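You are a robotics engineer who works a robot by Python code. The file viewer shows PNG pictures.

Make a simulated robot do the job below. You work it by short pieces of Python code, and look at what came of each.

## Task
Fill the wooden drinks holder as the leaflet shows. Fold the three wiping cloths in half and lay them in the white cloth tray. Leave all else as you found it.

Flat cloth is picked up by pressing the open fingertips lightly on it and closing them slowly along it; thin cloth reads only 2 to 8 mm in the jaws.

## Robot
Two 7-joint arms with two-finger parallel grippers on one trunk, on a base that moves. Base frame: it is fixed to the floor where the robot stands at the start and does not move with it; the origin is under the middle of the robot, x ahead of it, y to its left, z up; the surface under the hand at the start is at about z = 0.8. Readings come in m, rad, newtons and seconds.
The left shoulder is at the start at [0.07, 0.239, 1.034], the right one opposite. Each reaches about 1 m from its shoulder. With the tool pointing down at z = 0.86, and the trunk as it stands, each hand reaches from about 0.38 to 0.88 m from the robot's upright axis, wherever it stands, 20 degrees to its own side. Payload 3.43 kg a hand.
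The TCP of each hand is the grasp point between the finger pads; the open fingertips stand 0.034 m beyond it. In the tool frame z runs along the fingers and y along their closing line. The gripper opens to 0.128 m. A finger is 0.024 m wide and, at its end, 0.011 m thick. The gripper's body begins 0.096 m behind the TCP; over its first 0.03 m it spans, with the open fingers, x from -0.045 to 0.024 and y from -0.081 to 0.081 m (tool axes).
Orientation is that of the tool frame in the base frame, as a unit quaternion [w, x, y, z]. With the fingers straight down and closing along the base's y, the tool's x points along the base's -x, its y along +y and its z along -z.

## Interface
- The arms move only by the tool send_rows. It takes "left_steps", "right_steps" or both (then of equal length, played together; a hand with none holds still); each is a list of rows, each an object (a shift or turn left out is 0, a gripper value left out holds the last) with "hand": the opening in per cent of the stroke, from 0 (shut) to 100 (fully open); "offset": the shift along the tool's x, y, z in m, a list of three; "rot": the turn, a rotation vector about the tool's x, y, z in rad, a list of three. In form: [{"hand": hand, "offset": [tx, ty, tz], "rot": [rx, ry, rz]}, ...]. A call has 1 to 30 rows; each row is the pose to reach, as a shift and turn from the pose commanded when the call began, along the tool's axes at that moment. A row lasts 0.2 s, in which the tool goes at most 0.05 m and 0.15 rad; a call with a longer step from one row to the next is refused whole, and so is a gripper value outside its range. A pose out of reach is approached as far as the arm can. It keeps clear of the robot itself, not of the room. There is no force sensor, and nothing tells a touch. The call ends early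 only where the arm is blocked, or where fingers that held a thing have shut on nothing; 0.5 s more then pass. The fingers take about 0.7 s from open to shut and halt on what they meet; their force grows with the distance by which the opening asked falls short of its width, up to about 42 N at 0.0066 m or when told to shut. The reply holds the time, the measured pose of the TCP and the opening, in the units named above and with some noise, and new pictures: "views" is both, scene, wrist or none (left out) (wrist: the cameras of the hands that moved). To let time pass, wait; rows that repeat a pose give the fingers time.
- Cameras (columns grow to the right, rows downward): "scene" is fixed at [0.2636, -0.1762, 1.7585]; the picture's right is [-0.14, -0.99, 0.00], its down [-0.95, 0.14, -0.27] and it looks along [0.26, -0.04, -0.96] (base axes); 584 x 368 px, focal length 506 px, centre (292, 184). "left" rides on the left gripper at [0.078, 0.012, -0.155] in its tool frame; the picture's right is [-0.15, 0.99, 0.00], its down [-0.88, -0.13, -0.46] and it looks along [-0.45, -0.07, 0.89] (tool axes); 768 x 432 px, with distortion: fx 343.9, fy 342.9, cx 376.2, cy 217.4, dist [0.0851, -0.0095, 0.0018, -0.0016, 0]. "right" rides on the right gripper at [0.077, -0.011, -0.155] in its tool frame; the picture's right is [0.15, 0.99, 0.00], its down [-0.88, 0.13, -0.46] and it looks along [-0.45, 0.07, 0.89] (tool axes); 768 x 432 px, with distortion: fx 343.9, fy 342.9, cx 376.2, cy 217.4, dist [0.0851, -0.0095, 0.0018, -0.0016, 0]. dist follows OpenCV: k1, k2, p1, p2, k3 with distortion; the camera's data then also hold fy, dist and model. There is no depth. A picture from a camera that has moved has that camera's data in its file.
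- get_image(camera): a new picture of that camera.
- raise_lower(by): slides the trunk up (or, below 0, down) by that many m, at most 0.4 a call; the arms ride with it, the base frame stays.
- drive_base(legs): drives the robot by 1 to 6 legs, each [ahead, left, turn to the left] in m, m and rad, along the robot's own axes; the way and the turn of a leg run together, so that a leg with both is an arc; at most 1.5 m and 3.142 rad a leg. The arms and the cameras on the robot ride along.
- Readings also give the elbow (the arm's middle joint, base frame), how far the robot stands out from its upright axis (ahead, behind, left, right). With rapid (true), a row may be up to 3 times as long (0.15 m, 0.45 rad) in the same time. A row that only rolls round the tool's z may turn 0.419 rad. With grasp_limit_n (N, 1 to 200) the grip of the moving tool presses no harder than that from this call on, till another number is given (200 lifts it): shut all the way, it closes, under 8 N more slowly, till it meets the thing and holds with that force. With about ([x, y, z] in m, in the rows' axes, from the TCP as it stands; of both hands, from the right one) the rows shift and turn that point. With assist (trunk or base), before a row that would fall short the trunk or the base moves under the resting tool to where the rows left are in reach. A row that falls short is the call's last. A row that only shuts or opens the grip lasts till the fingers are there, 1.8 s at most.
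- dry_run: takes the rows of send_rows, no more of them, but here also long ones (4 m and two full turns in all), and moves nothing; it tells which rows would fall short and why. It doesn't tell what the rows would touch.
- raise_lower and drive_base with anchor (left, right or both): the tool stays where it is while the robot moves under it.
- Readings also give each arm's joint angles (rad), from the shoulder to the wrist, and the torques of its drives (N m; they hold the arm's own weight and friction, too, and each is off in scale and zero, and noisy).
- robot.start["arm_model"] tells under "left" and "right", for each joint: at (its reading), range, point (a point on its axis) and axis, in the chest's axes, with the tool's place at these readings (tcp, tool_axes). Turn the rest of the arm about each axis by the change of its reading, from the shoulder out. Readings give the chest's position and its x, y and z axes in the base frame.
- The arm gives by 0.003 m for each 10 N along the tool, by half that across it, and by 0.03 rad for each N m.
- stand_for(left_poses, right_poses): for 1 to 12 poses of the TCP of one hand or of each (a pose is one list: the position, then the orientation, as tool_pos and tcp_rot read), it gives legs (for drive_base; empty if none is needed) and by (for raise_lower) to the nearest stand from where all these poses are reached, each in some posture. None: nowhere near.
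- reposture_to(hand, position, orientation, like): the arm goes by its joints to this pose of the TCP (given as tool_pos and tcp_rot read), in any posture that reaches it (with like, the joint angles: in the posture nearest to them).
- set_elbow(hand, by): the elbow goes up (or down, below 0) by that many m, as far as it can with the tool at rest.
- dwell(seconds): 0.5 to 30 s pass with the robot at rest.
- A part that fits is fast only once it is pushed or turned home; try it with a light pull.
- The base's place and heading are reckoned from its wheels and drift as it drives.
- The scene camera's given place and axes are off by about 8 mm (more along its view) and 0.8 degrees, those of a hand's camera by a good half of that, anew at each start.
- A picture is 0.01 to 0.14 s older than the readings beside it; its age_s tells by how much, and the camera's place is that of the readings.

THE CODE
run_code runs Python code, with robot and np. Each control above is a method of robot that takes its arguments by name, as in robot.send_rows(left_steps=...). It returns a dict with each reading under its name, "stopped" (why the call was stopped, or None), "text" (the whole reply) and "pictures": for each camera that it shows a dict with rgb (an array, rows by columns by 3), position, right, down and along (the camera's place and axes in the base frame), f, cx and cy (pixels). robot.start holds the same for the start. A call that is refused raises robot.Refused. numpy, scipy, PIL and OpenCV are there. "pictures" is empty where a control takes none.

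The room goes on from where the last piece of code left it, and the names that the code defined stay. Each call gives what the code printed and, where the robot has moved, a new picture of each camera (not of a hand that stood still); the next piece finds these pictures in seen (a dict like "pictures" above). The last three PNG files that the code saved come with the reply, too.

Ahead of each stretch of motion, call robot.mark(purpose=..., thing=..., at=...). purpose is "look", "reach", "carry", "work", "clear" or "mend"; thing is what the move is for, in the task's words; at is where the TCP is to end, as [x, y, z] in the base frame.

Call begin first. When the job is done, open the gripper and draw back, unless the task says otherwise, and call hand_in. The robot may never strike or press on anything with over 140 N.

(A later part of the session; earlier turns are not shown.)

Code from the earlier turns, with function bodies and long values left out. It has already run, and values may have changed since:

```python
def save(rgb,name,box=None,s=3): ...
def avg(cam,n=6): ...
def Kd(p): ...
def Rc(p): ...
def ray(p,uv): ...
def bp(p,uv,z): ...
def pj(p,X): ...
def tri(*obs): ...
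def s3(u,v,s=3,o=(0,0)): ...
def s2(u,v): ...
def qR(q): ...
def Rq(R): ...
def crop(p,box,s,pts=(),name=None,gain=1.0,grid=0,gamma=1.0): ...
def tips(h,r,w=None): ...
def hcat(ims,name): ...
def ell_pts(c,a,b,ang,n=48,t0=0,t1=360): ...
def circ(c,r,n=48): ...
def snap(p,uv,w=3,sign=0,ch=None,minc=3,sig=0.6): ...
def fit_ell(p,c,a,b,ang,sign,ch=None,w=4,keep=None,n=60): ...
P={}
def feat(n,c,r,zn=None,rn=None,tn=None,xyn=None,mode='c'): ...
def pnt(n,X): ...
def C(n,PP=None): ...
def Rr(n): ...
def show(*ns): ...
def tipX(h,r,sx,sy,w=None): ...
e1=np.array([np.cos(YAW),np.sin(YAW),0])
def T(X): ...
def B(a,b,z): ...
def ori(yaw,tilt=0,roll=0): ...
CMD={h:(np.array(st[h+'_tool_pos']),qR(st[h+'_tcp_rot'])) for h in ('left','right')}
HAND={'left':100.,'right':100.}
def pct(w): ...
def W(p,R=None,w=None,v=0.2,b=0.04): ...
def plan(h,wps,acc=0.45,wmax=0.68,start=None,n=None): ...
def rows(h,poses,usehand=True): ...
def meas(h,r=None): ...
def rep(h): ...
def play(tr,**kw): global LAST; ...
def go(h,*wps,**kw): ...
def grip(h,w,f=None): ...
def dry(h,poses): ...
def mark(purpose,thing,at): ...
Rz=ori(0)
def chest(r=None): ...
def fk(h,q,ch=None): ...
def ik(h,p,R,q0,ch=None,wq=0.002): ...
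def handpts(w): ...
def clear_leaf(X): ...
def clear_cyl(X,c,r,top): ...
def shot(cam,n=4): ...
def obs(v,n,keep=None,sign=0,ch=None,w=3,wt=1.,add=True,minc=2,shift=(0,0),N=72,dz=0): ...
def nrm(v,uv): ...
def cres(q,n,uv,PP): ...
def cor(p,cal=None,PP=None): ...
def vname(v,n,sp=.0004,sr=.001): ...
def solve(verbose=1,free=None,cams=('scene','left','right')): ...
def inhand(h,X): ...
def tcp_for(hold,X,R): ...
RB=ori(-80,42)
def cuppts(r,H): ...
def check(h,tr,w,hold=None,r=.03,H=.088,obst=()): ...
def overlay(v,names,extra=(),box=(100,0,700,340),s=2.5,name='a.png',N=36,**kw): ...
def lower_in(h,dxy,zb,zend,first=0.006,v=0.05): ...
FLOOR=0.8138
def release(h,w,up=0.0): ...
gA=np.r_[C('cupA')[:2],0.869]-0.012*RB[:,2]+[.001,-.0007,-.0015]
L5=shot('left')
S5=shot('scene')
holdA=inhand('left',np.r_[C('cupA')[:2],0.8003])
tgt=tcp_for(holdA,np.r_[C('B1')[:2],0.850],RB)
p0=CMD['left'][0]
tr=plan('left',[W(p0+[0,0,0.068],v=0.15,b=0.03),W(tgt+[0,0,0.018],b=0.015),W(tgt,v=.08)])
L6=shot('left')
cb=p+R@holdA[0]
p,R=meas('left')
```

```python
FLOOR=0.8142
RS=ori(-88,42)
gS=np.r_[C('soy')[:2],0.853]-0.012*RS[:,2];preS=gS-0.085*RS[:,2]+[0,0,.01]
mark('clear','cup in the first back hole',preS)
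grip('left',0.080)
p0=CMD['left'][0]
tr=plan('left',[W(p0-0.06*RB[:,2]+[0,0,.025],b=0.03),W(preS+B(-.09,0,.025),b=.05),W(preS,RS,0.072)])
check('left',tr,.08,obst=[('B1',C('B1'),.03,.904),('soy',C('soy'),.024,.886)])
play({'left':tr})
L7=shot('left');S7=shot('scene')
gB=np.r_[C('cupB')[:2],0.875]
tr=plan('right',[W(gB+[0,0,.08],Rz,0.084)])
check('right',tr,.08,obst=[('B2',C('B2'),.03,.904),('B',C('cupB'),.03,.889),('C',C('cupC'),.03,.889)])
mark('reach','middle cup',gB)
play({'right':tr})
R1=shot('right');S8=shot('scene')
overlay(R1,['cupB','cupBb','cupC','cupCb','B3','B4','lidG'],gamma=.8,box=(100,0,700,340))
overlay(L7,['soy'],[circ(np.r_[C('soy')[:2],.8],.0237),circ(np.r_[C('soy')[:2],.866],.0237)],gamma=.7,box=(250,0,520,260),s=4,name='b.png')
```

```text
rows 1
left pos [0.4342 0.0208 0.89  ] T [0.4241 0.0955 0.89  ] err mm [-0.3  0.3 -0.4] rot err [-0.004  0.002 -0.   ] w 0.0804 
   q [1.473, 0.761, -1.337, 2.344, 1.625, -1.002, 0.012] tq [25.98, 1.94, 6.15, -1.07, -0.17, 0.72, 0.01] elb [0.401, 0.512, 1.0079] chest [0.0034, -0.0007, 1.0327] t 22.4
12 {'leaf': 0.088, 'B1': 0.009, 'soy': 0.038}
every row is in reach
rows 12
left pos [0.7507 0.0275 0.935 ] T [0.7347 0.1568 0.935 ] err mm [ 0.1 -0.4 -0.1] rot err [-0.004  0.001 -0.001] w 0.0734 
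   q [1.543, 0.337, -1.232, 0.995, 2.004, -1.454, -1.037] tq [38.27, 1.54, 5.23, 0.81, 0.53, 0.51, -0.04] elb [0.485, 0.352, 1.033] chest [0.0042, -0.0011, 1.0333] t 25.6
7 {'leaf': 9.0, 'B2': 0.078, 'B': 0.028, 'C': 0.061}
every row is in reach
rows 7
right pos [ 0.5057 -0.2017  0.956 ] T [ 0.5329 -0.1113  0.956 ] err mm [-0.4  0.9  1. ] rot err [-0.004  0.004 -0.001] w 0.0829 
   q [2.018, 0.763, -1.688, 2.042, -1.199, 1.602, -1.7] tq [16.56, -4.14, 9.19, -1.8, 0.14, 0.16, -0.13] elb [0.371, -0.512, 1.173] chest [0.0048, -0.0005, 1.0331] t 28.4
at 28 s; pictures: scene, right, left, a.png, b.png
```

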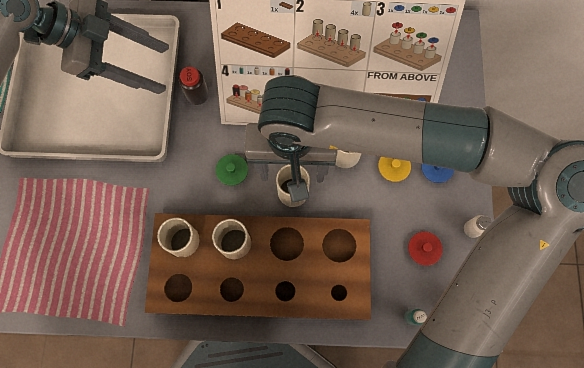

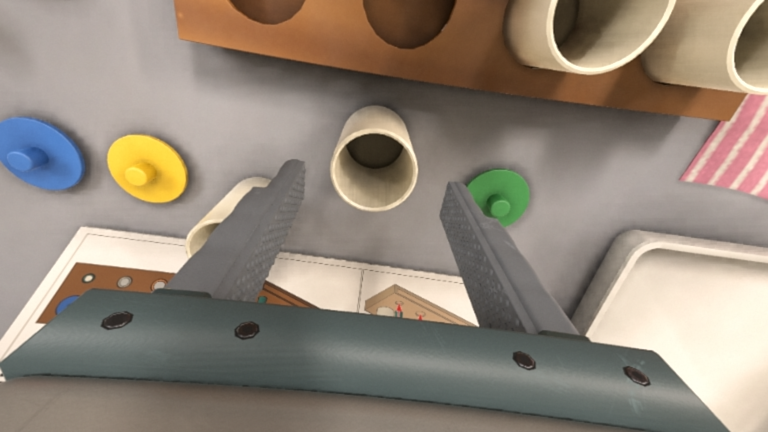

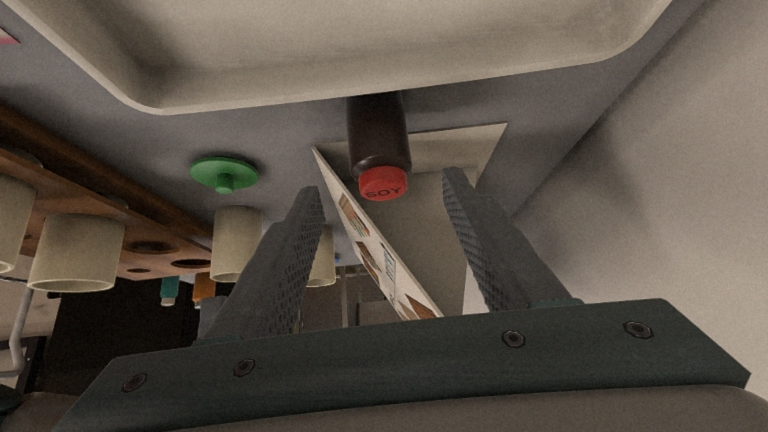

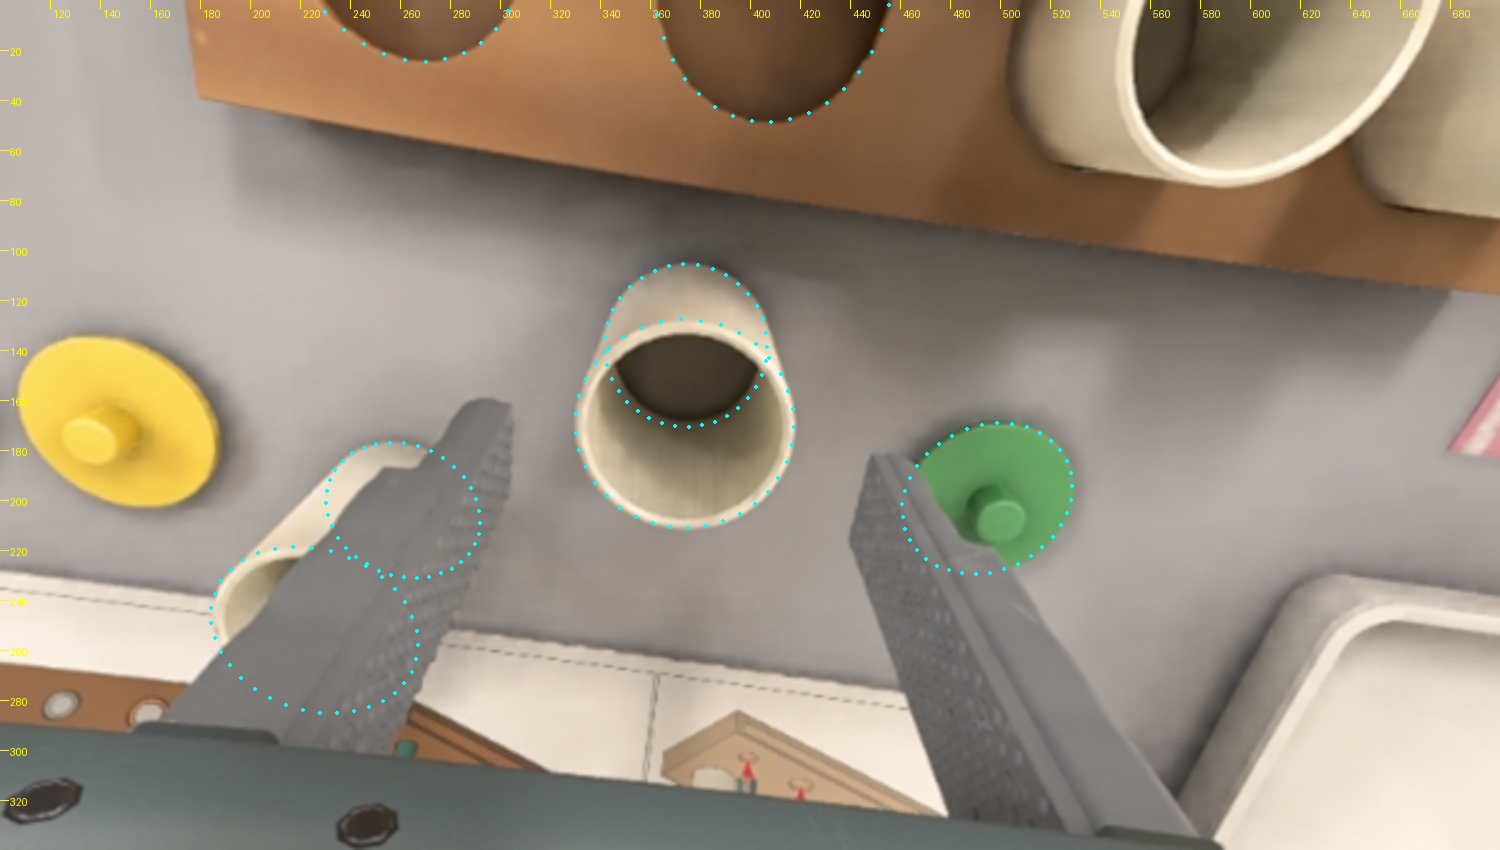

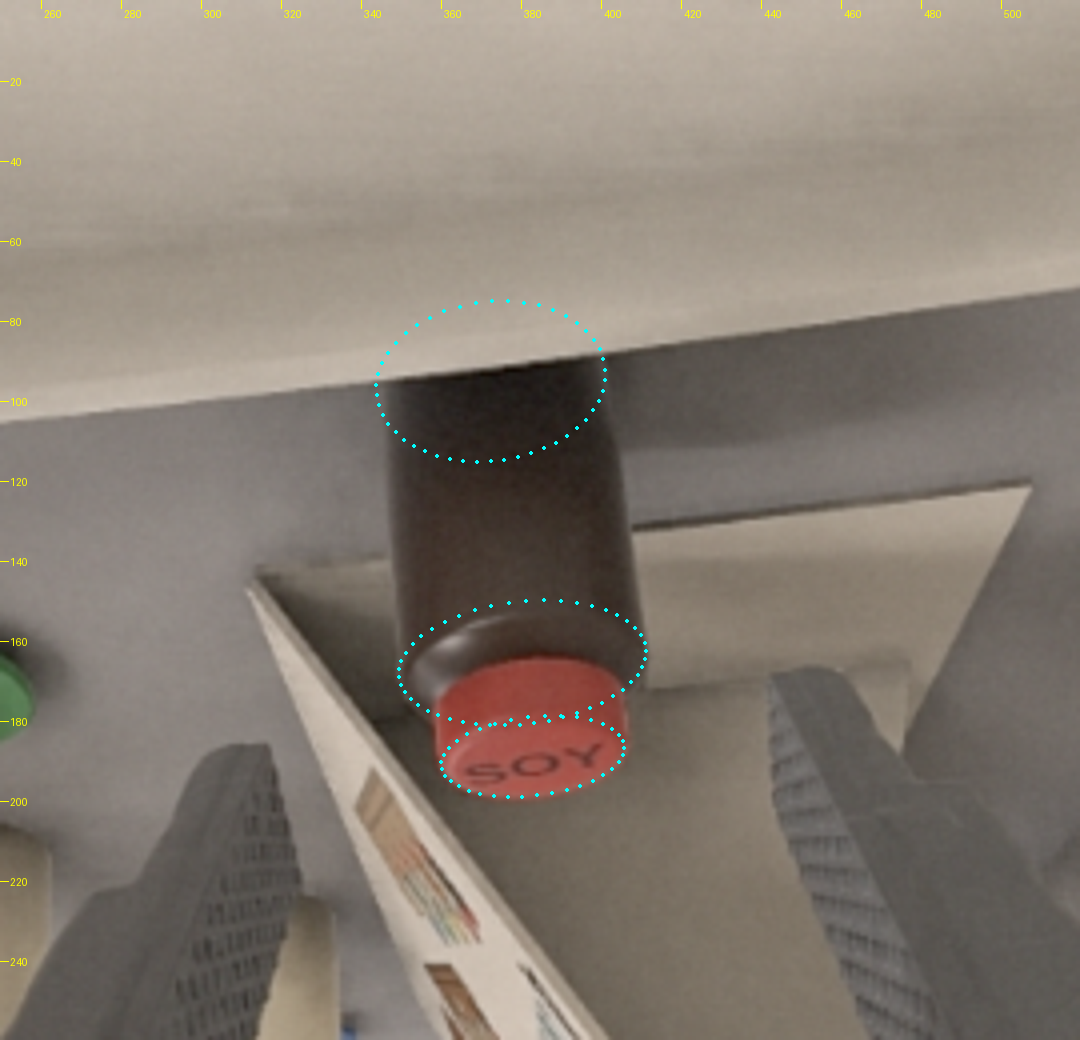

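```python
vname(R1,'R1');d=[]
d+=list(obs(R1,'cupB',lambda e,f:f>-0.1,-1,w=2.5));d+=list(obs(R1,'cupBb',lambda e,f:f<-0.4,-1,w=2.5))
d+=list(obs(R1,'B3',None,1,w=2.5));d+=list(obs(R1,'B4',None,1,w=2.5))
d+=list(obs(R1,'lidY',None,-1,ch=[1,0,-1],w=3));d+=list(obs(R1,'lidG',lambda e,f:(e[:,1]<184)|(e[:,0]>508),-1,ch=[-1,1,0],w=3))
feat('lidB',bp(cor(R1),(38,153),.808),.032,zn='lid.z',rn='lid.r',tn='lid.t',mode='disc')
d+=list(obs(R1,'lidB',None,-1,ch=[-1,0,1],w=7))
feat('c2',np.r_[C('B2')[:2],.9025],.03,zn='ctop.z',rn='cup.r');feat('c1',np.r_[C('B1')[:2],.9025],.03,zn='ctop.z',rn='cup.r')
d+=list(obs(R1,'c2',lambda e,f:(e[:,0]>575)&(e[:,0]<650)&(e[:,1]>30),-1,w=4))
ds=list(obs(S8,'c2',lambda e,f:f>-0.2,-1,w=2))+list(obs(S8,'c1',lambda e,f:(f>-0.2),-1,w=2))
ds+=list(obs(S8,'lidR',None,-1,ch=[1,-1,0],w=2))
vname(L7,'L7');obs(L7,'soy',lambda e,f:(f>0),-1,ch=[1,-1,0],w=3);obs(L7,'c2',lambda e,f:(f>0),-1,w=3)
solve();show('B3','B4','cupB','cupC','c1','c2','lidB','lidY','lidR','lidG','soy');print(P['lid.t'])
hcat([crop(R1,(0,0,700,260),2,d),crop(S8,(150,205,260,270),5,ds)],'b.png')
CMD['right']=(CMD['right'][0]+np.array([-.0004,.0008,.001]),CMD['right'][1])
gB=np.r_[C('cupB')[:2],0.875]
go('right',W(gB,v=.12))
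grip('right',0,25)
holdB=inhand('right',np.r_[C('cupB')[:2],0.8003]);print(holdB)
tgt=tcp_for(holdB,np.r_[C('B3')[:2],0.850],Rz);p0=CMD['right'][0]
tr=plan('right',[W(p0+[0,0,0.068],v=0.15,b=0.03),W(tgt+[0,0,0.018],b=0.015),W(tgt,v=.08)])
check('right',tr,.06,holdB,obst=[('B2',C('B2'),.03,.904),('C',C('cupC'),.03,.889)])
mark('carry','cup to the third back hole',tcp_for(holdB,np.r_[C('B3')[:2],FLOOR],Rz))
play({'right':tr})
R2=shot('right');S9=shot('scene')
p,R=meas('right');cb=p+R@holdB[0];print(cb,C('B3'))
overlay(R2,['B3','B4','F3','c2'],[circ(cb,.0296,24),circ(cb+[0,0,.089],.03,24)],gamma=.7,box=(170,0,620,280),s=3.5)
```

```text
[('vR0', 'B4', 1.02), ('vR0', 'F4', 0.55), ('vL1', 'cupB', 0.51), ('vL0', 'lidG', 0.52), ('vL5', 'cupAb', 0.54), ('vL5', 'B1', 0.48), ('vL1', 'leafc', 1.24), ('vL0', 'K', 0.65), ('vL0', 'K', 0.88), ('scene', 'K', 0.7)]
{'scene': array([-0.0017,  0.0019, -0.    ,  0.0031,  0.0083, -0.0019]), 'left': array([-0.0038, -0.0032, -0.0056,  0.0019, -0.0028,  0.0029]), 'right': array([-0.0004, -0.0017, -0.0013,  0.0034, -0.0031, -0.0007])}
B3 [ 0.402  -0.1762  0.8383  0.0312] sd mm [0.3 0.3 0.5 0.1]
B4 [ 0.3856 -0.2707  0.8383  0.0312] sd mm [0.3 0.3 0.5 0.1]
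cupB [ 0.506  -0.2026  0.8884  0.0299] sd mm [0.3 0.3 0.5 0.1]
cupC [ 0.5688 -0.3163  0.8884  0.0299] sd mm [0.4 0.4 0.5 0.1]
c1 [0.4345 0.0116 0.9029 0.0299] sd mm [0.5 0.5 0.6 0.1]
c2 [ 0.419  -0.0811  0.9029  0.0299] sd mm [0.3 0.4 0.6 0.1]
lidB [ 0.5134 -0.49    0.8087  0.0316] sd mm [0.5 0.6 0.5 0.1]
lidY [ 0.5282 -0.4073  0.8087  0.0316] sd mm [0.4 0.4 0.5 0.1]
lidR [ 0.3604 -0.4329  0.8087  0.0316] sd mm [0.4 0.4 0.5 0.1]
lidG [ 0.5669 -0.0891  0.8087  0.0316] sd mm [0.3 0.3 0.5 0.1]
soy [ 0.7417 -0.0364  0.8854  0.0171] sd mm [0.3 0.3 0.5 0.2]
0.002979905838695724
rows 5
right pos [ 0.5055 -0.2029  0.8748] T [ 0.533  -0.1125  0.8748] err mm [-0.5 -0.3 -0.2] rot err [-0.004  0.004 -0.001] w 0.0829 
   q [1.899, 0.778, -1.758, 2.114, -1.349, 1.497, -1.662] tq [16.18, -2.66, 9.03, -1.06, -0.1, 0.03, -0.23] elb [0.382, -0.517, 1.133] chest [0.0048, -0.0005, 1.0328] t 29.9
rows 1
right pos [ 0.5054 -0.2028  0.8746] T [ 0.5328 -0.1124  0.8746] err mm [-0.6 -0.2 -0.4] rot err [-0.002  0.    -0.001] w 0.0596 
   q [1.897, 0.78, -1.756, 2.117, -1.354, 1.494, -1.66] tq [16.16, -2.62, 9.22, -1.04, -0.14, 0.15, -0.21] elb [0.382, -0.518, 1.132] chest [0.0049, -0.0005, 1.0328] t 31.3
(array([-0.0006,  0.0005,  0.0743]), array([-0.0002, -0.002 , -1.    ]))
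7 {'leaf': 9.0, 'B2': 0.024, 'C': 0.058}
every row is in reach
rows 7
right pos [ 0.4005 -0.1765  0.9245] T [ 0.425  -0.1046  0.9245] err mm [-0.8  0.1  0.2] rot err [-0.004  0.    -0.001] w 0.0596 
   q [2.042, 0.761, -1.686, 2.379, -1.185, 1.482, -1.388] tq [13.92, -3.27, 7.76, -2.05, -0.08, 0.04, -0.13] elb [0.368, -0.512, 1.182] chest [0.0048, -0.0006, 1.0337] t 33.2
[ 0.4011 -0.1764  0.8502] [ 0.402  -0.1762  0.8383]
at 33 s; pictures: scene, right, b.png, a.png
```

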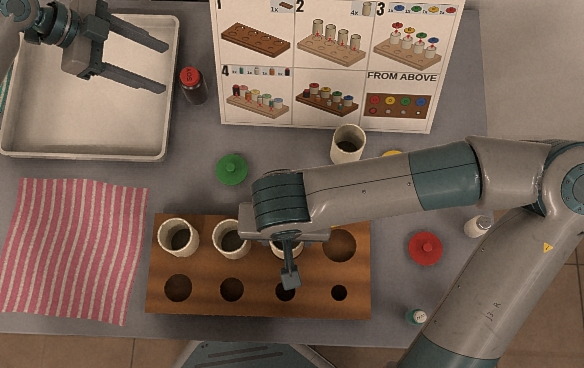

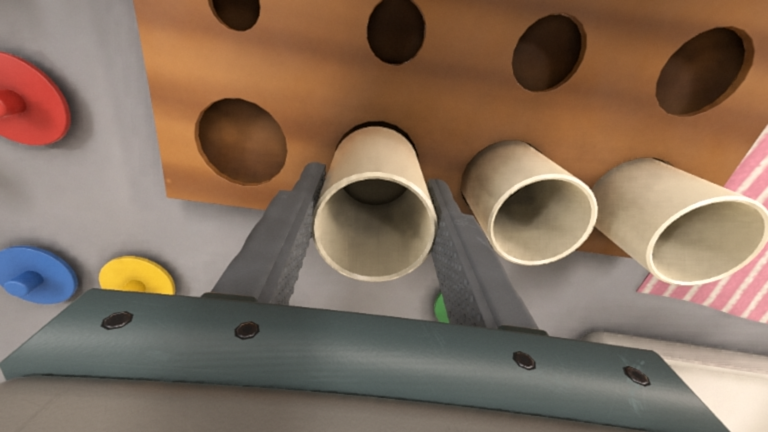

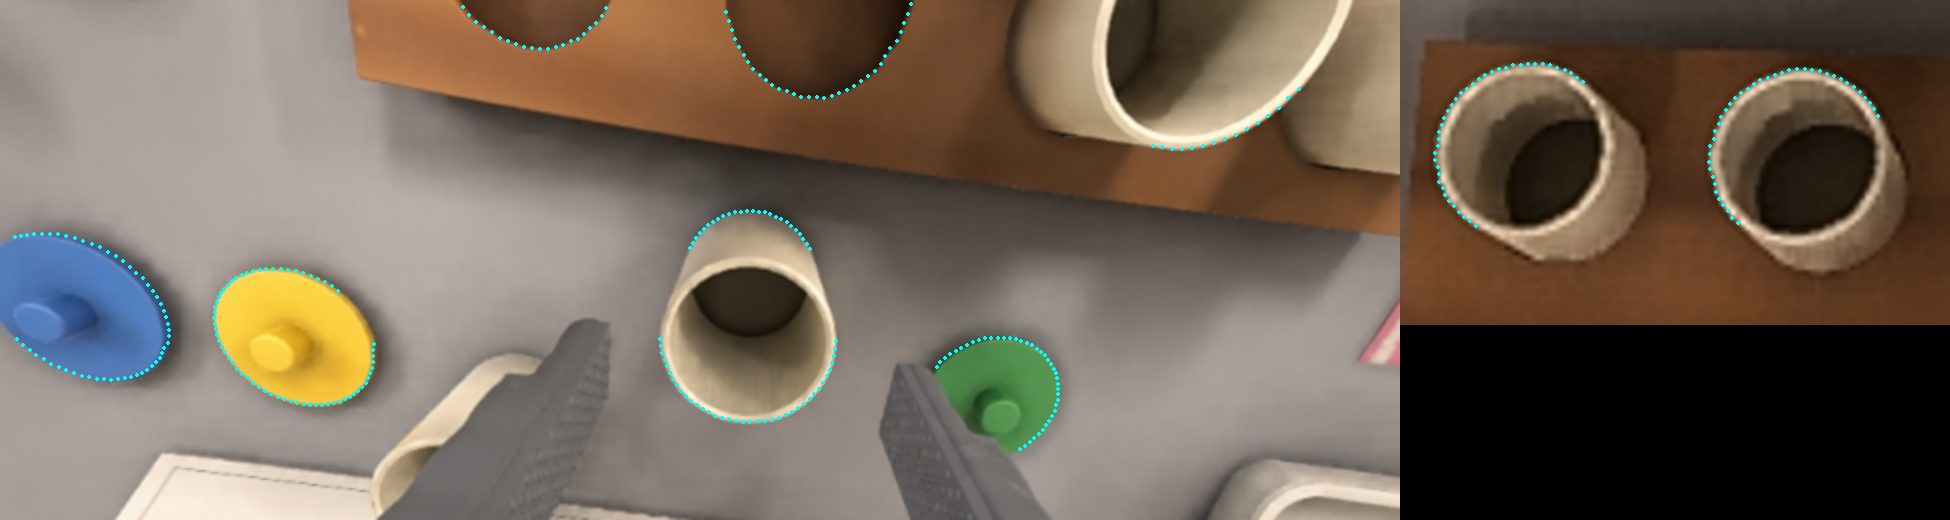

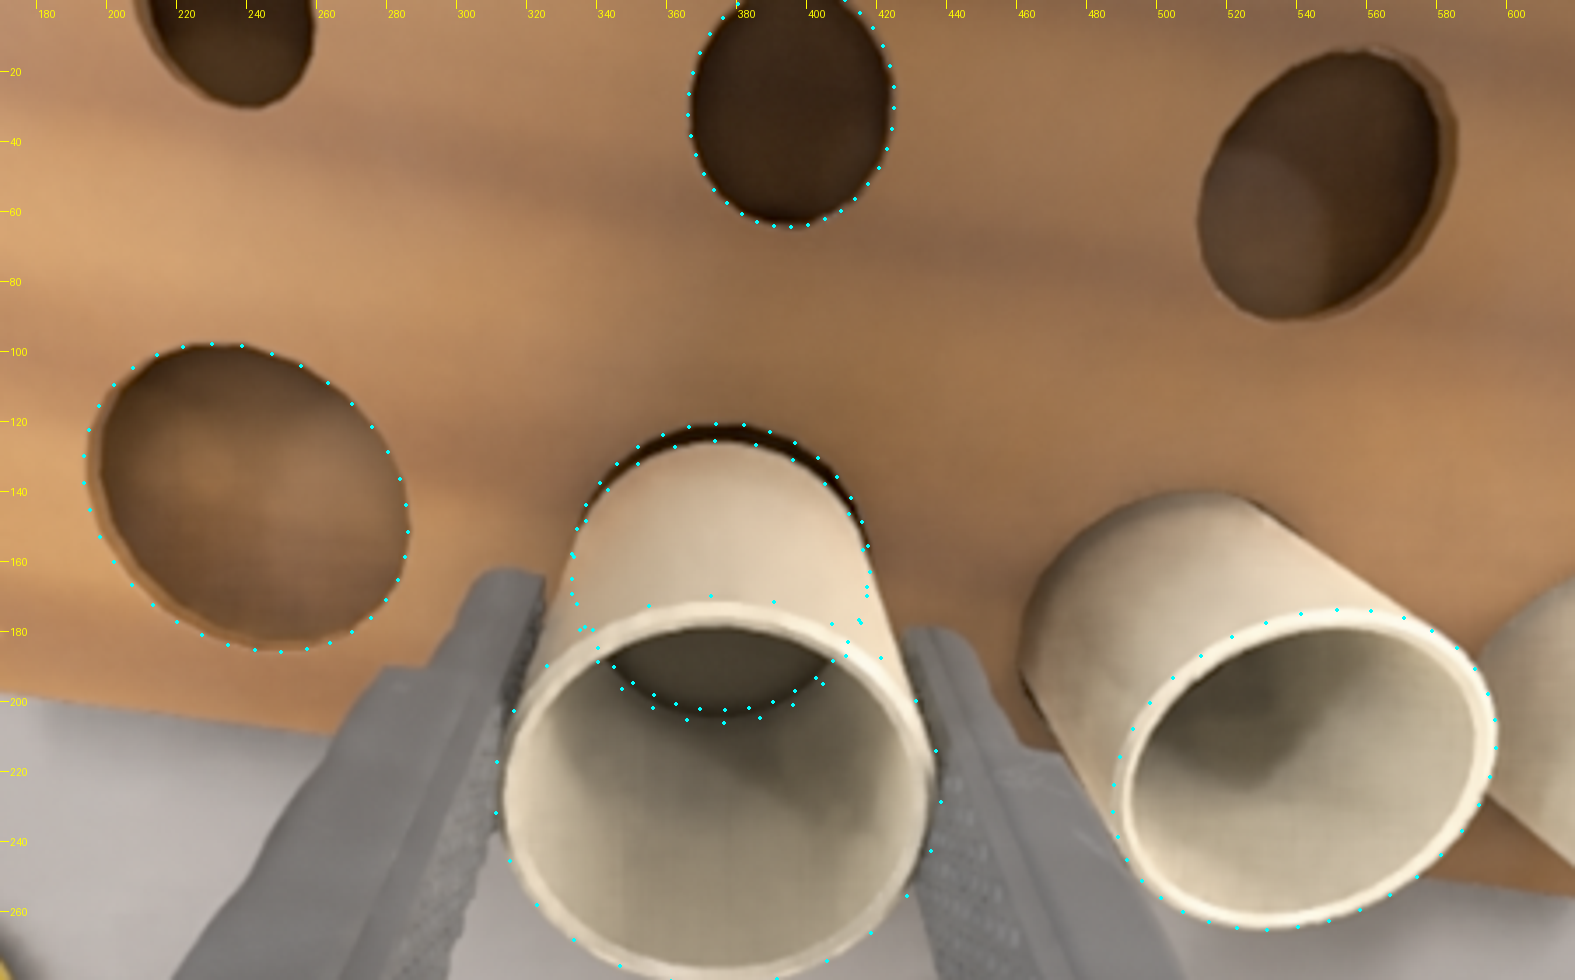

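```python
def seat(h,hold,hole,zfloor=FLOOR,extra=(0,0,0),over=0.001):
    p,R=meas(h);cb=p+R@hold[0]
    lower_in(h,C(hole)-cb+np.array(extra),cb[2],zfloor-over,first=.005)
    p,R=meas(h);cb=p+R@hold[0];print('bottom',cb,C(hole))
    assert cb[2]<zfloor+0.002,'not seated'
vname(R2,'R2')
obs(R2,'B3',lambda e,f:f<-0.6,1,w=1.5);obs(R2,'B4',lambda e,f:f<0,1,w=2.5)
for n in('F1','F2','F3'): obs(R2,n,lambda e,f:f<0,1,w=2.5)
obs(R2,'F4',lambda e,f:f<0,1,w=2.5)
obs(R2,'c2',lambda e,f:(f>0.2)&(e[:,0]<585),-1,w=2.5);obs(R2,'lidR',None,-1,ch=[1,-1,0],w=3);obs(R2,'lidB',lambda e,f:e[:,0]<70,-1,ch=[-1,0,1],w=3)
solve();show('B3','B4','c2','lidB')
seat('right',holdB,'B3')
mark('clear','cup in the third back hole',CMD['right'][0]+[0,0,.07])
grip('right',0.074)
p0=CMD['right'][0];gC=np.r_[C('cupC')[:2],0.875]
tr=plan('right',[W(p0+[0,0,.075],b=.02),W(gC+[0,0,.08],w=0.082,b=.025),W(gC,v=.12)])
check('right',tr,.08,obst=[('B2',C('B2'),.03,.904),('B3',C('B3'),.03,.904),('C',C('cupC'),.03,.889)])
mark('reach','right cup',gC)
play({'right':tr})
R3=shot('right')
overlay(R3,['cupC','cupCb','lidY','lidB'],gamma=.7,box=(0,0,620,320),s=2.5)
```

```text
[('vR0', 'B4', 1.02), ('vR0', 'F4', 0.55), ('vL1', 'cupB', 0.51), ('vL0', 'lidG', 0.51), ('vL5', 'cupAb', 0.55), ('vL5', 'B1', 0.47), ('vR1', 'lidB', 0.46), ('vR2', 'lidR', 0.7), ('vR2', 'lidB', 0.77), ('vL1', 'leafc', 1.15), ('vR0', 'K', 0.5), ('vL0', 'K', 0.66), ('vL0', 'K', 0.91), ('scene', 'K', 0.65)]
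{'scene': array([-0.0026,  0.0017, -0.0004,  0.0033,  0.0073, -0.002 ]), 'left': array([-0.0037, -0.0032, -0.0055,  0.0017, -0.0025,  0.0028]), 'right': array([-0.0004, -0.0018, -0.0015,  0.004 , -0.0031, -0.0006])}
B3 [ 0.402  -0.1762  0.8383  0.0312] sd mm [0.3 0.3 0.5 0.1]
B4 [ 0.3855 -0.2705  0.8383  0.0312] sd mm [0.3 0.3 0.5 0.1]
c2 [ 0.4189 -0.0808  0.9025  0.0299] sd mm [0.3 0.3 0.5 0.1]
lidB [ 0.5132 -0.49    0.8084  0.0318] sd mm [0.5 0.5 0.5 0.1]
rows 5
right pos [ 0.4016 -0.1769  0.8886] T [ 0.4261 -0.1048  0.8886] err mm [-0.5 -0.6  1.3] rot err [-0.002 -0.002 -0.001] w 0.0596 
   q [1.969, 0.763, -1.717, 2.41, -1.286, 1.452, -1.358] tq [13.44, -3.1, 7.21, -1.39, -0.16, -0.03, -0.15] elb [0.378, -0.512, 1.159] chest [0.0046, -0.0005, 1.0338] t 34.6
bottom [ 0.4024 -0.1767  0.8143] [ 0.402  -0.1762  0.8383]
rows 1
right pos [ 0.4018 -0.1763  0.8874] T [ 0.4262 -0.1042  0.8874] err mm [-0.3  0.   0.1] rot err [-0.002  0.    -0.001] w 0.0736 
   q [1.967, 0.761, -1.719, 2.41, -1.288, 1.45, -1.356] tq [14.58, -3.67, 7.96, -1.53, 0.13, 0.07, -0.13] elb [0.379, -0.511, 1.158] chest [0.0047, -0.0005, 1.0337] t 35.2
12 {'leaf': 0.058, 'B2': 0.014, 'B3': 0.007, 'C': 0.011}
every row is in reach
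rows 12
right pos [ 0.568  -0.3168  0.8747] T [ 0.6142 -0.2139  0.8747] err mm [-0.9 -0.5 -0.3] rot err [-0.002 -0.002 -0.001] w 0.0806 
   q [1.869, 0.942, -1.756, 1.895, -1.395, 1.569, -2.03] tq [16.07, -3.52, 9.67, -0.6, -0.11, 0.05, -0.11] elb [0.337, -0.567, 1.108] chest [0.0049, -0.0009, 1.0324] t 38.1
at 38 s; pictures: scene, right, a.png
```

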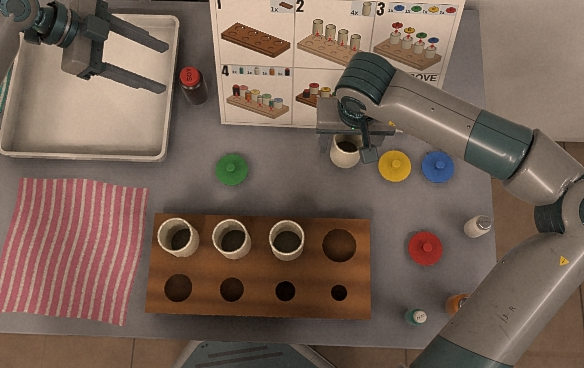

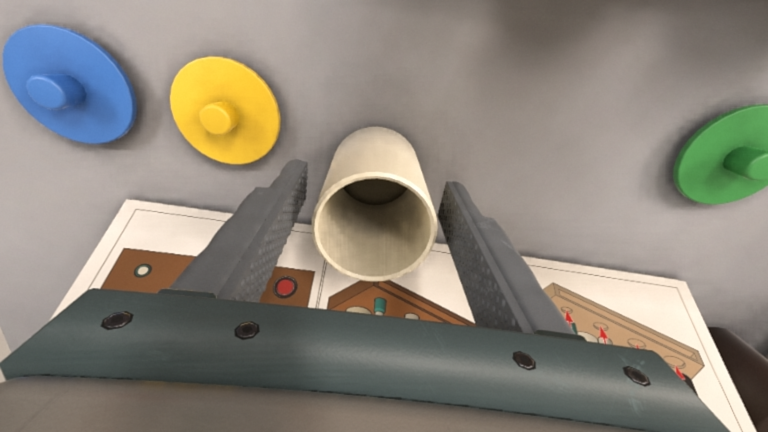

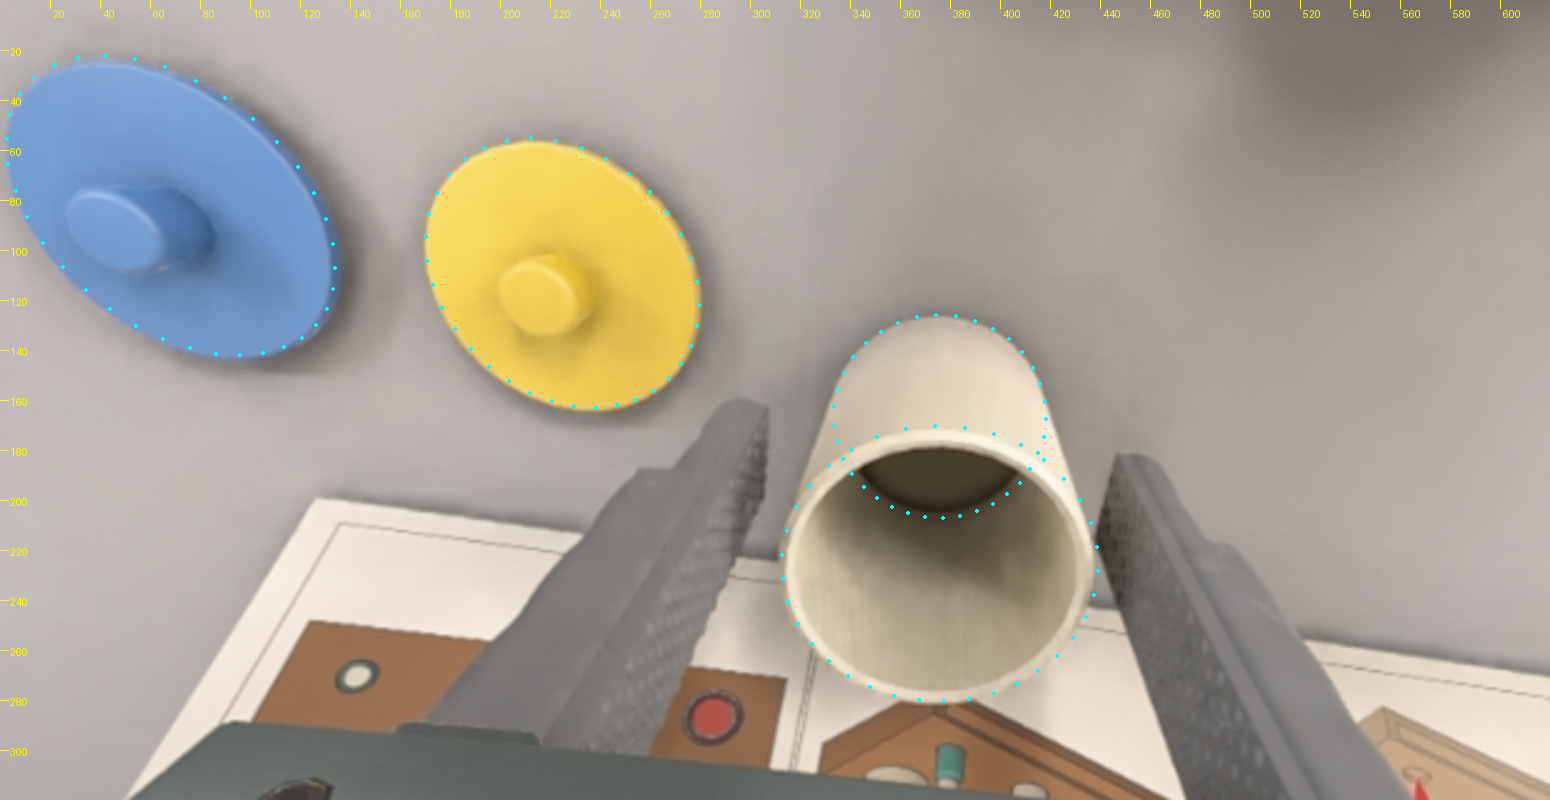

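```python
vname(R3,'R3')
obs(R3,'cupC',lambda e,f:(f>0.1)&(e[:,1]<272)&(e[:,1]>244),-1,w=2.5);obs(R3,'cupCb',lambda e,f:f<-0.5,-1,w=2.5)
obs(R3,'lidY',None,-1,ch=[1,0,-1],w=3);obs(R3,'lidB',None,-1,ch=[-1,0,1],w=4);obs(R3,'lidG',None,-1,ch=[-1,1,0],w=4)
solve();show('B4','cupC','lidB','lidY','lidG')
grip('right',0,25)
holdC=inhand('right',np.r_[C('cupC')[:2],0.8003]);holdC[0][1]=0.0003;print(holdC)
tgt=tcp_for(holdC,np.r_[C('B4')[:2],0.850],Rz)+[.0006,0,0];p0=CMD['right'][0]
tr=plan('right',[W(p0+[0,0,0.068],v=0.15,b=0.04),W(tgt+[0,0,0.018],b=0.015),W(tgt,v=.08)])
check('right',tr,.06,holdC,obst=[('B3',C('B3'),.03,.904)])
mark('carry','cup to the fourth back hole',tcp_for(holdC,np.r_[C('B4')[:2],FLOOR],Rz))
play({'right':tr})
R4=shot('right');S10=shot('scene')
p,R=meas('right');cb=p+R@holdC[0];print(cb,C('B4'))
overlay(R4,['B4','F4','F3'],[circ(cb,.0294,24),circ(cb+[0,0,.088],.0294,24)],gamma=.7,box=(170,0,620,290),s=3.5)
overlay(R3,[],[circ(np.r_[C(n)[:2],z],.008,16) for n in('lidB','lidY') for z in (.8084,.8244)],box=(0,40,280,160),s=6,name='b.png')
```

```text
[('vR0', 'B4', 1.04), ('vR0', 'F4', 0.55), ('vL1', 'cupB', 0.52), ('vL0', 'lidG', 0.51), ('vL5', 'cupAb', 0.57), ('vL5', 'B1', 0.46), ('vR2', 'lidR', 0.83), ('vR2', 'lidB', 0.91), ('vR3', 'cupC', 0.51), ('vR3', 'lidG', 0.66), ('vL1', 'leafc', 1.21), ('vR0', 'K', 0.47), ('vR0', 'K', 0.68), ('vL0', 'K', 0.61), ('vL0', 'K', 0.85), ('scene', 'K', 0.65)]
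{'scene': array([-0.0036,  0.0019, -0.0006,  0.0032,  0.0063, -0.0017]), 'left': array([-0.0037, -0.0032, -0.0055,  0.0017, -0.0024,  0.0027]), 'right': array([-0.0002, -0.0018, -0.0018,  0.0039, -0.0024, -0.0003])}
B4 [ 0.3855 -0.2706  0.8382  0.0312] sd mm [0.3 0.3 0.5 0.1]
cupC [ 0.5687 -0.3163  0.8883  0.0298] sd mm [0.3 0.3 0.5 0.1]
lidB [ 0.5135 -0.4906  0.8087  0.0317] sd mm [0.4 0.5 0.5 0.1]
lidY [ 0.5283 -0.4076  0.8087  0.0317] sd mm [0.4 0.3 0.5 0.1]
lidG [ 0.5669 -0.089   0.8087  0.0317] sd mm [0.3 0.3 0.5 0.1]
rows 1
right pos [ 0.5682 -0.317   0.8753] T [ 0.6144 -0.2141  0.8753] err mm [-0.7 -0.7  0.3] rot err [-0.     0.    -0.003] w 0.0588 
   q [1.868, 0.942, -1.754, 1.892, -1.393, 1.571, -2.032] tq [16.45, -4.39, 9.61, -0.8, 0.11, -0.03, -0.18] elb [0.337, -0.567, 1.108] chest [0.0047, -0.0009, 1.0324] t 39.7
(array([-0.0004,  0.0003,  0.075 ]), array([ 0.,  0., -1.]))
9 {'leaf': 0.029, 'B3': 0.024}
every row is in reach
rows 9
right pos [ 0.3856 -0.271   0.9252] T [ 0.4266 -0.2003  0.9252] err mm [-0.  -0.2  0.2] rot err [ 0.002  0.002 -0.001] w 0.0588 
   q [2.072, 1.045, -1.696, 2.429, -1.176, 1.585, -1.595] tq [11.33, -5.49, 7.39, -2.03, -0.1, 0.01, -0.19] elb [0.285, -0.594, 1.146] chest [0.0045, -0.001, 1.0322] t 42.0
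[ 0.3859 -0.2706  0.8502] [ 0.3855 -0.2706  0.8382]
at 42 s; pictures: scene, right, a.png, b.png
```

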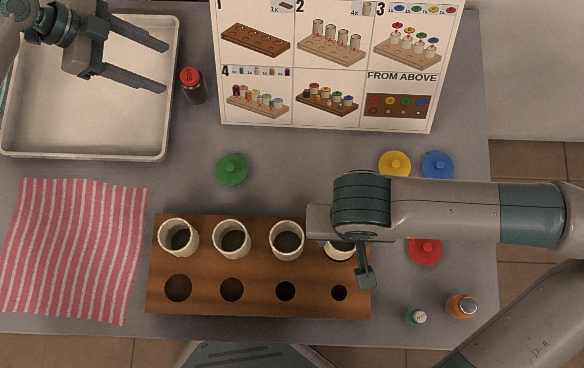

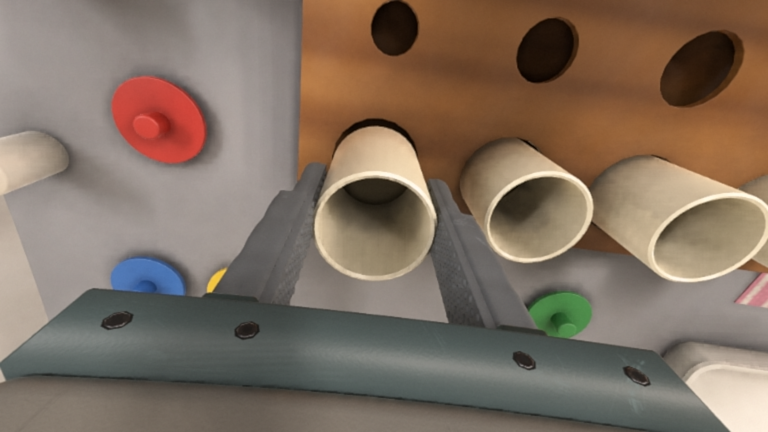

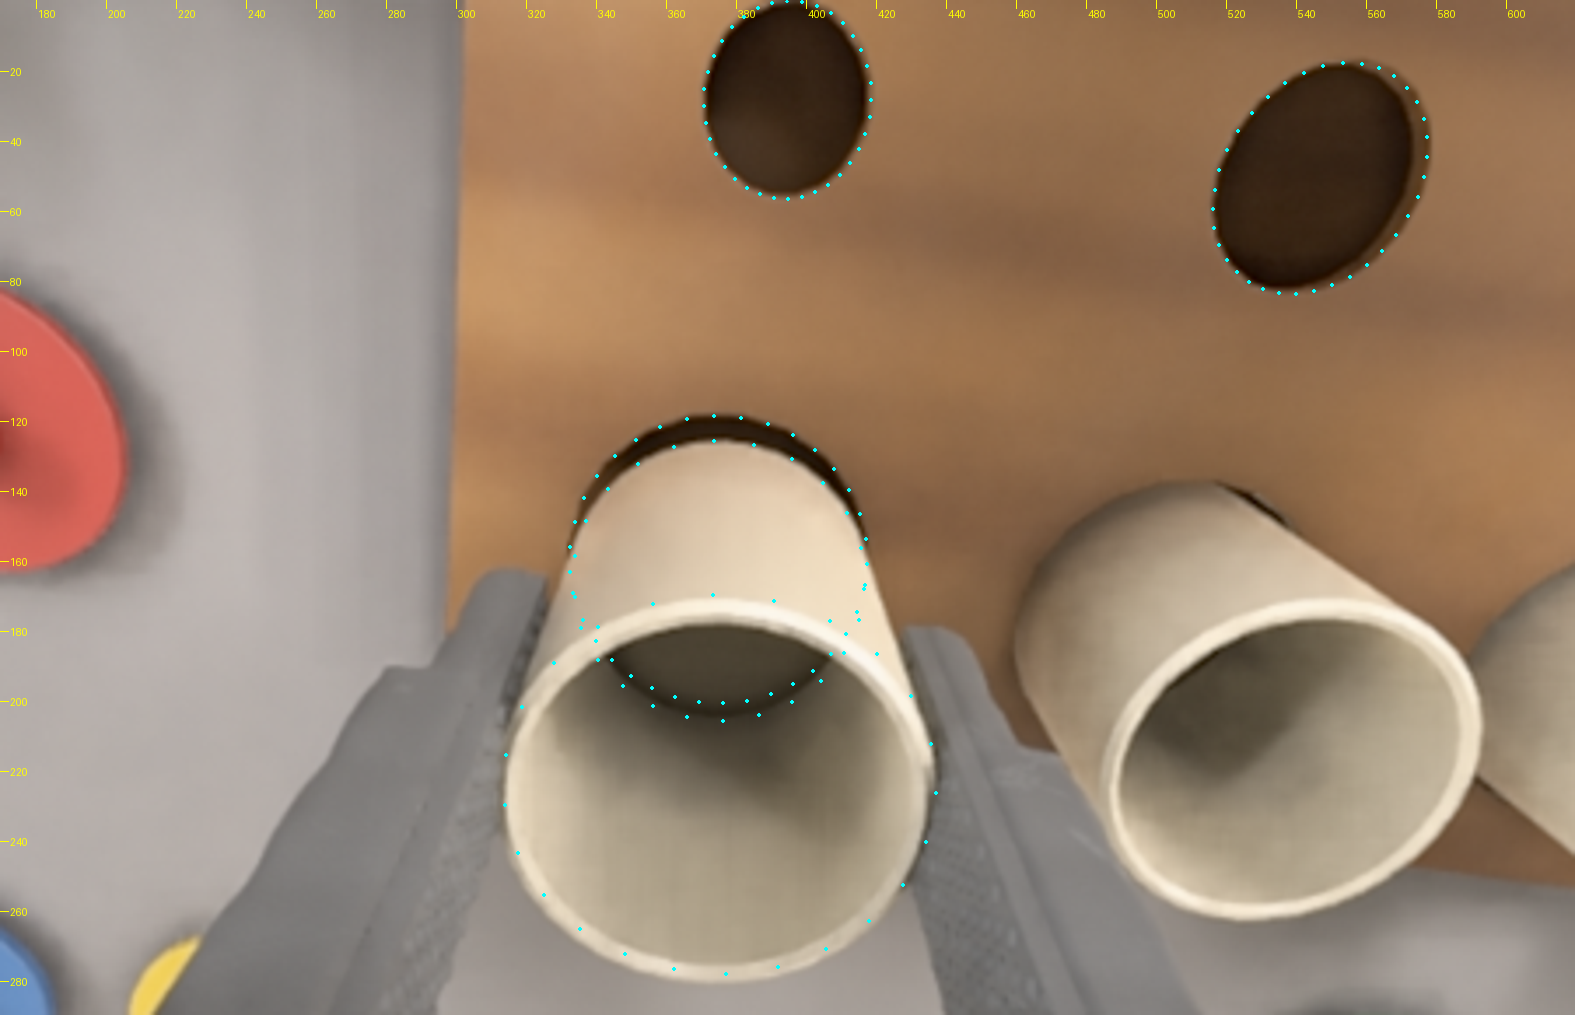

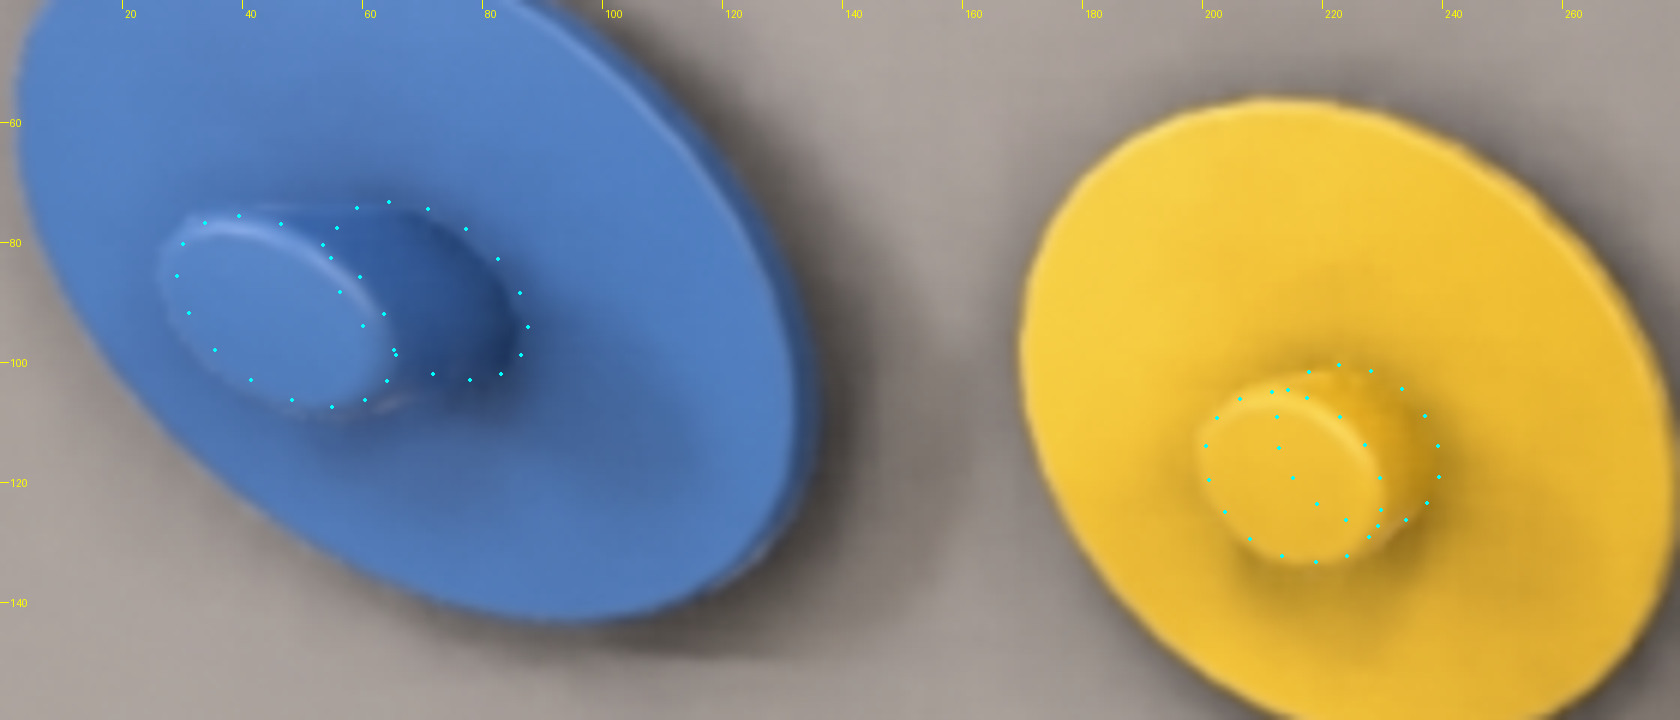

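```python
seat('right',holdC,'B4',extra=(-.0003,0,0))
vname(R4,'R4')
feat('c3',np.r_[C('B3')[:2],.9025],.03,zn='ctop.z',rn='cup.r')
obs(R4,'c3',lambda e,f:(f>0.1)&(e[:,1]>232),-1,w=3);obs(R4,'c2',lambda e,f:(f>0.1)&(e[:,1]>265),-1,w=3)
obs(S10,'c3',lambda e,f:(f>-0.3)&(e[:,0]<302),-1,w=2)
obs(R4,'B4',lambda e,f:f<-0.6,1,w=1.5)
for n in('F2','F3','F4'): obs(R4,n,lambda e,f:f<0,1,w=2.5)
obs(R4,'lidR',None,-1,ch=[1,-1,0],w=3)
solve();show('c1','c2','c3','lidR')
mark('clear','cup in the fourth back hole',CMD['right'][0]+[0,0,.07])
grip('right',0.074)
ZL=0.8457
p0=CMD['right'][0];gR=np.r_[C('lidR')[:2],ZL]+[.0004,.0002,0]
tr=plan('right',[W(p0+[0,0,.072],b=.02),W(gR+[0,0,.085],w=0.045,b=.04),W(gR,v=.12,w=0.04)])
check('right',tr,.08,obst=[('B4',C('B4'),.03,.904),('B3',C('B3'),.03,.904)])
mark('reach','red lid',gR)
play({'right':tr})
R5=shot('right');S11=shot('scene')
overlay(R5,['lidR'],[circ(np.r_[C('lidR')[:2],.825],.0085,16)],gamma=.8,box=(200,50,550,280),s=4)
```

```text
rows 5
right pos [ 0.3846 -0.2706  0.8893] T [ 0.4256 -0.2001  0.8893] err mm [-0.3  0.2  1.3] rot err [ 0.     0.002 -0.001] w 0.0588 
   q [1.993, 1.054, -1.723, 2.47, -1.276, 1.545, -1.571] tq [10.7, -4.75, 6.85, -1.52, -0.24, -0.08, -0.14] elb [0.291, -0.596, 1.126] chest [0.0044, -0.0009, 1.0323] t 43.4
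bottom [ 0.3849 -0.2704  0.8143] [ 0.3855 -0.2706  0.8382]
[('vR0', 'B4', 1.04), ('vR0', 'F4', 0.56), ('vL1', 'cupB', 0.52), ('vL0', 'lidG', 0.51), ('vL5', 'cupAb', 0.56), ('vL5', 'B1', 0.47), ('vR2', 'lidR', 0.89), ('vR2', 'lidB', 0.92), ('vR3', 'cupC', 0.51), ('vR3', 'lidG', 0.64), ('vL1', 'leafc', 1.21), ('vR0', 'K', 0.48), ('vR0', 'K', 0.68), ('vL0', 'K', 0.62), ('vL0', 'K', 0.86), ('scene', 'K', 0.65)]
{'scene': array([-0.003 ,  0.002 , -0.0005,  0.003 ,  0.0069, -0.0017]), 'left': array([-0.0038, -0.0032, -0.0055,  0.0017, -0.0025,  0.0027]), 'right': array([-0.0001, -0.0017, -0.0018,  0.0039, -0.0019,  0.    ])}
c1 [0.4346 0.0119 0.9025 0.0298] sd mm [0.5 0.5 0.5 0.1]
c2 [ 0.4189 -0.0807  0.9025  0.0298] sd mm [0.3 0.3 0.5 0.1]
c3 [ 0.4029 -0.1769  0.9025  0.0298] sd mm [0.3 0.3 0.5 0.1]
lidR [ 0.3604 -0.4331  0.8087  0.0318] sd mm [0.4 0.4 0.5 0.1]
rows 1
right pos [ 0.3848 -0.2701  0.8881] T [ 0.4257 -0.1995  0.8881] err mm [-0.1  0.7  0.1] rot err [ 0.     0.002 -0.003] w 0.0739 
   q [1.991, 1.052, -1.724, 2.47, -1.279, 1.543, -1.569] tq [11.42, -4.62, 7.59, -1.44, 0.12, 0.02, -0.21] elb [0.291, -0.596, 1.126] chest [0.0044, -0.0009, 1.0322] t 43.9
11 {'leaf': 9.0, 'B4': 0.007, 'B3': 0.013}
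every row is in reach
rows 11
right pos [ 0.3602 -0.4329  0.8455] T [ 0.4296 -0.3642  0.8455] err mm [-0.6  0.  -0.2] rot err [-0.002  0.002  0.001] w 0.0403 
   q [1.913, 1.534, -1.745, 2.402, -1.442, 1.676, -2.096] tq [5.65, -5.56, 7.74, -0.28, -0.11, 0.04, -0.21] elb [0.117, -0.666, 1.045] chest [0.0039, -0.0014, 1.0338] t 46.6
at 47 s; pictures: scene, right, a.png
```

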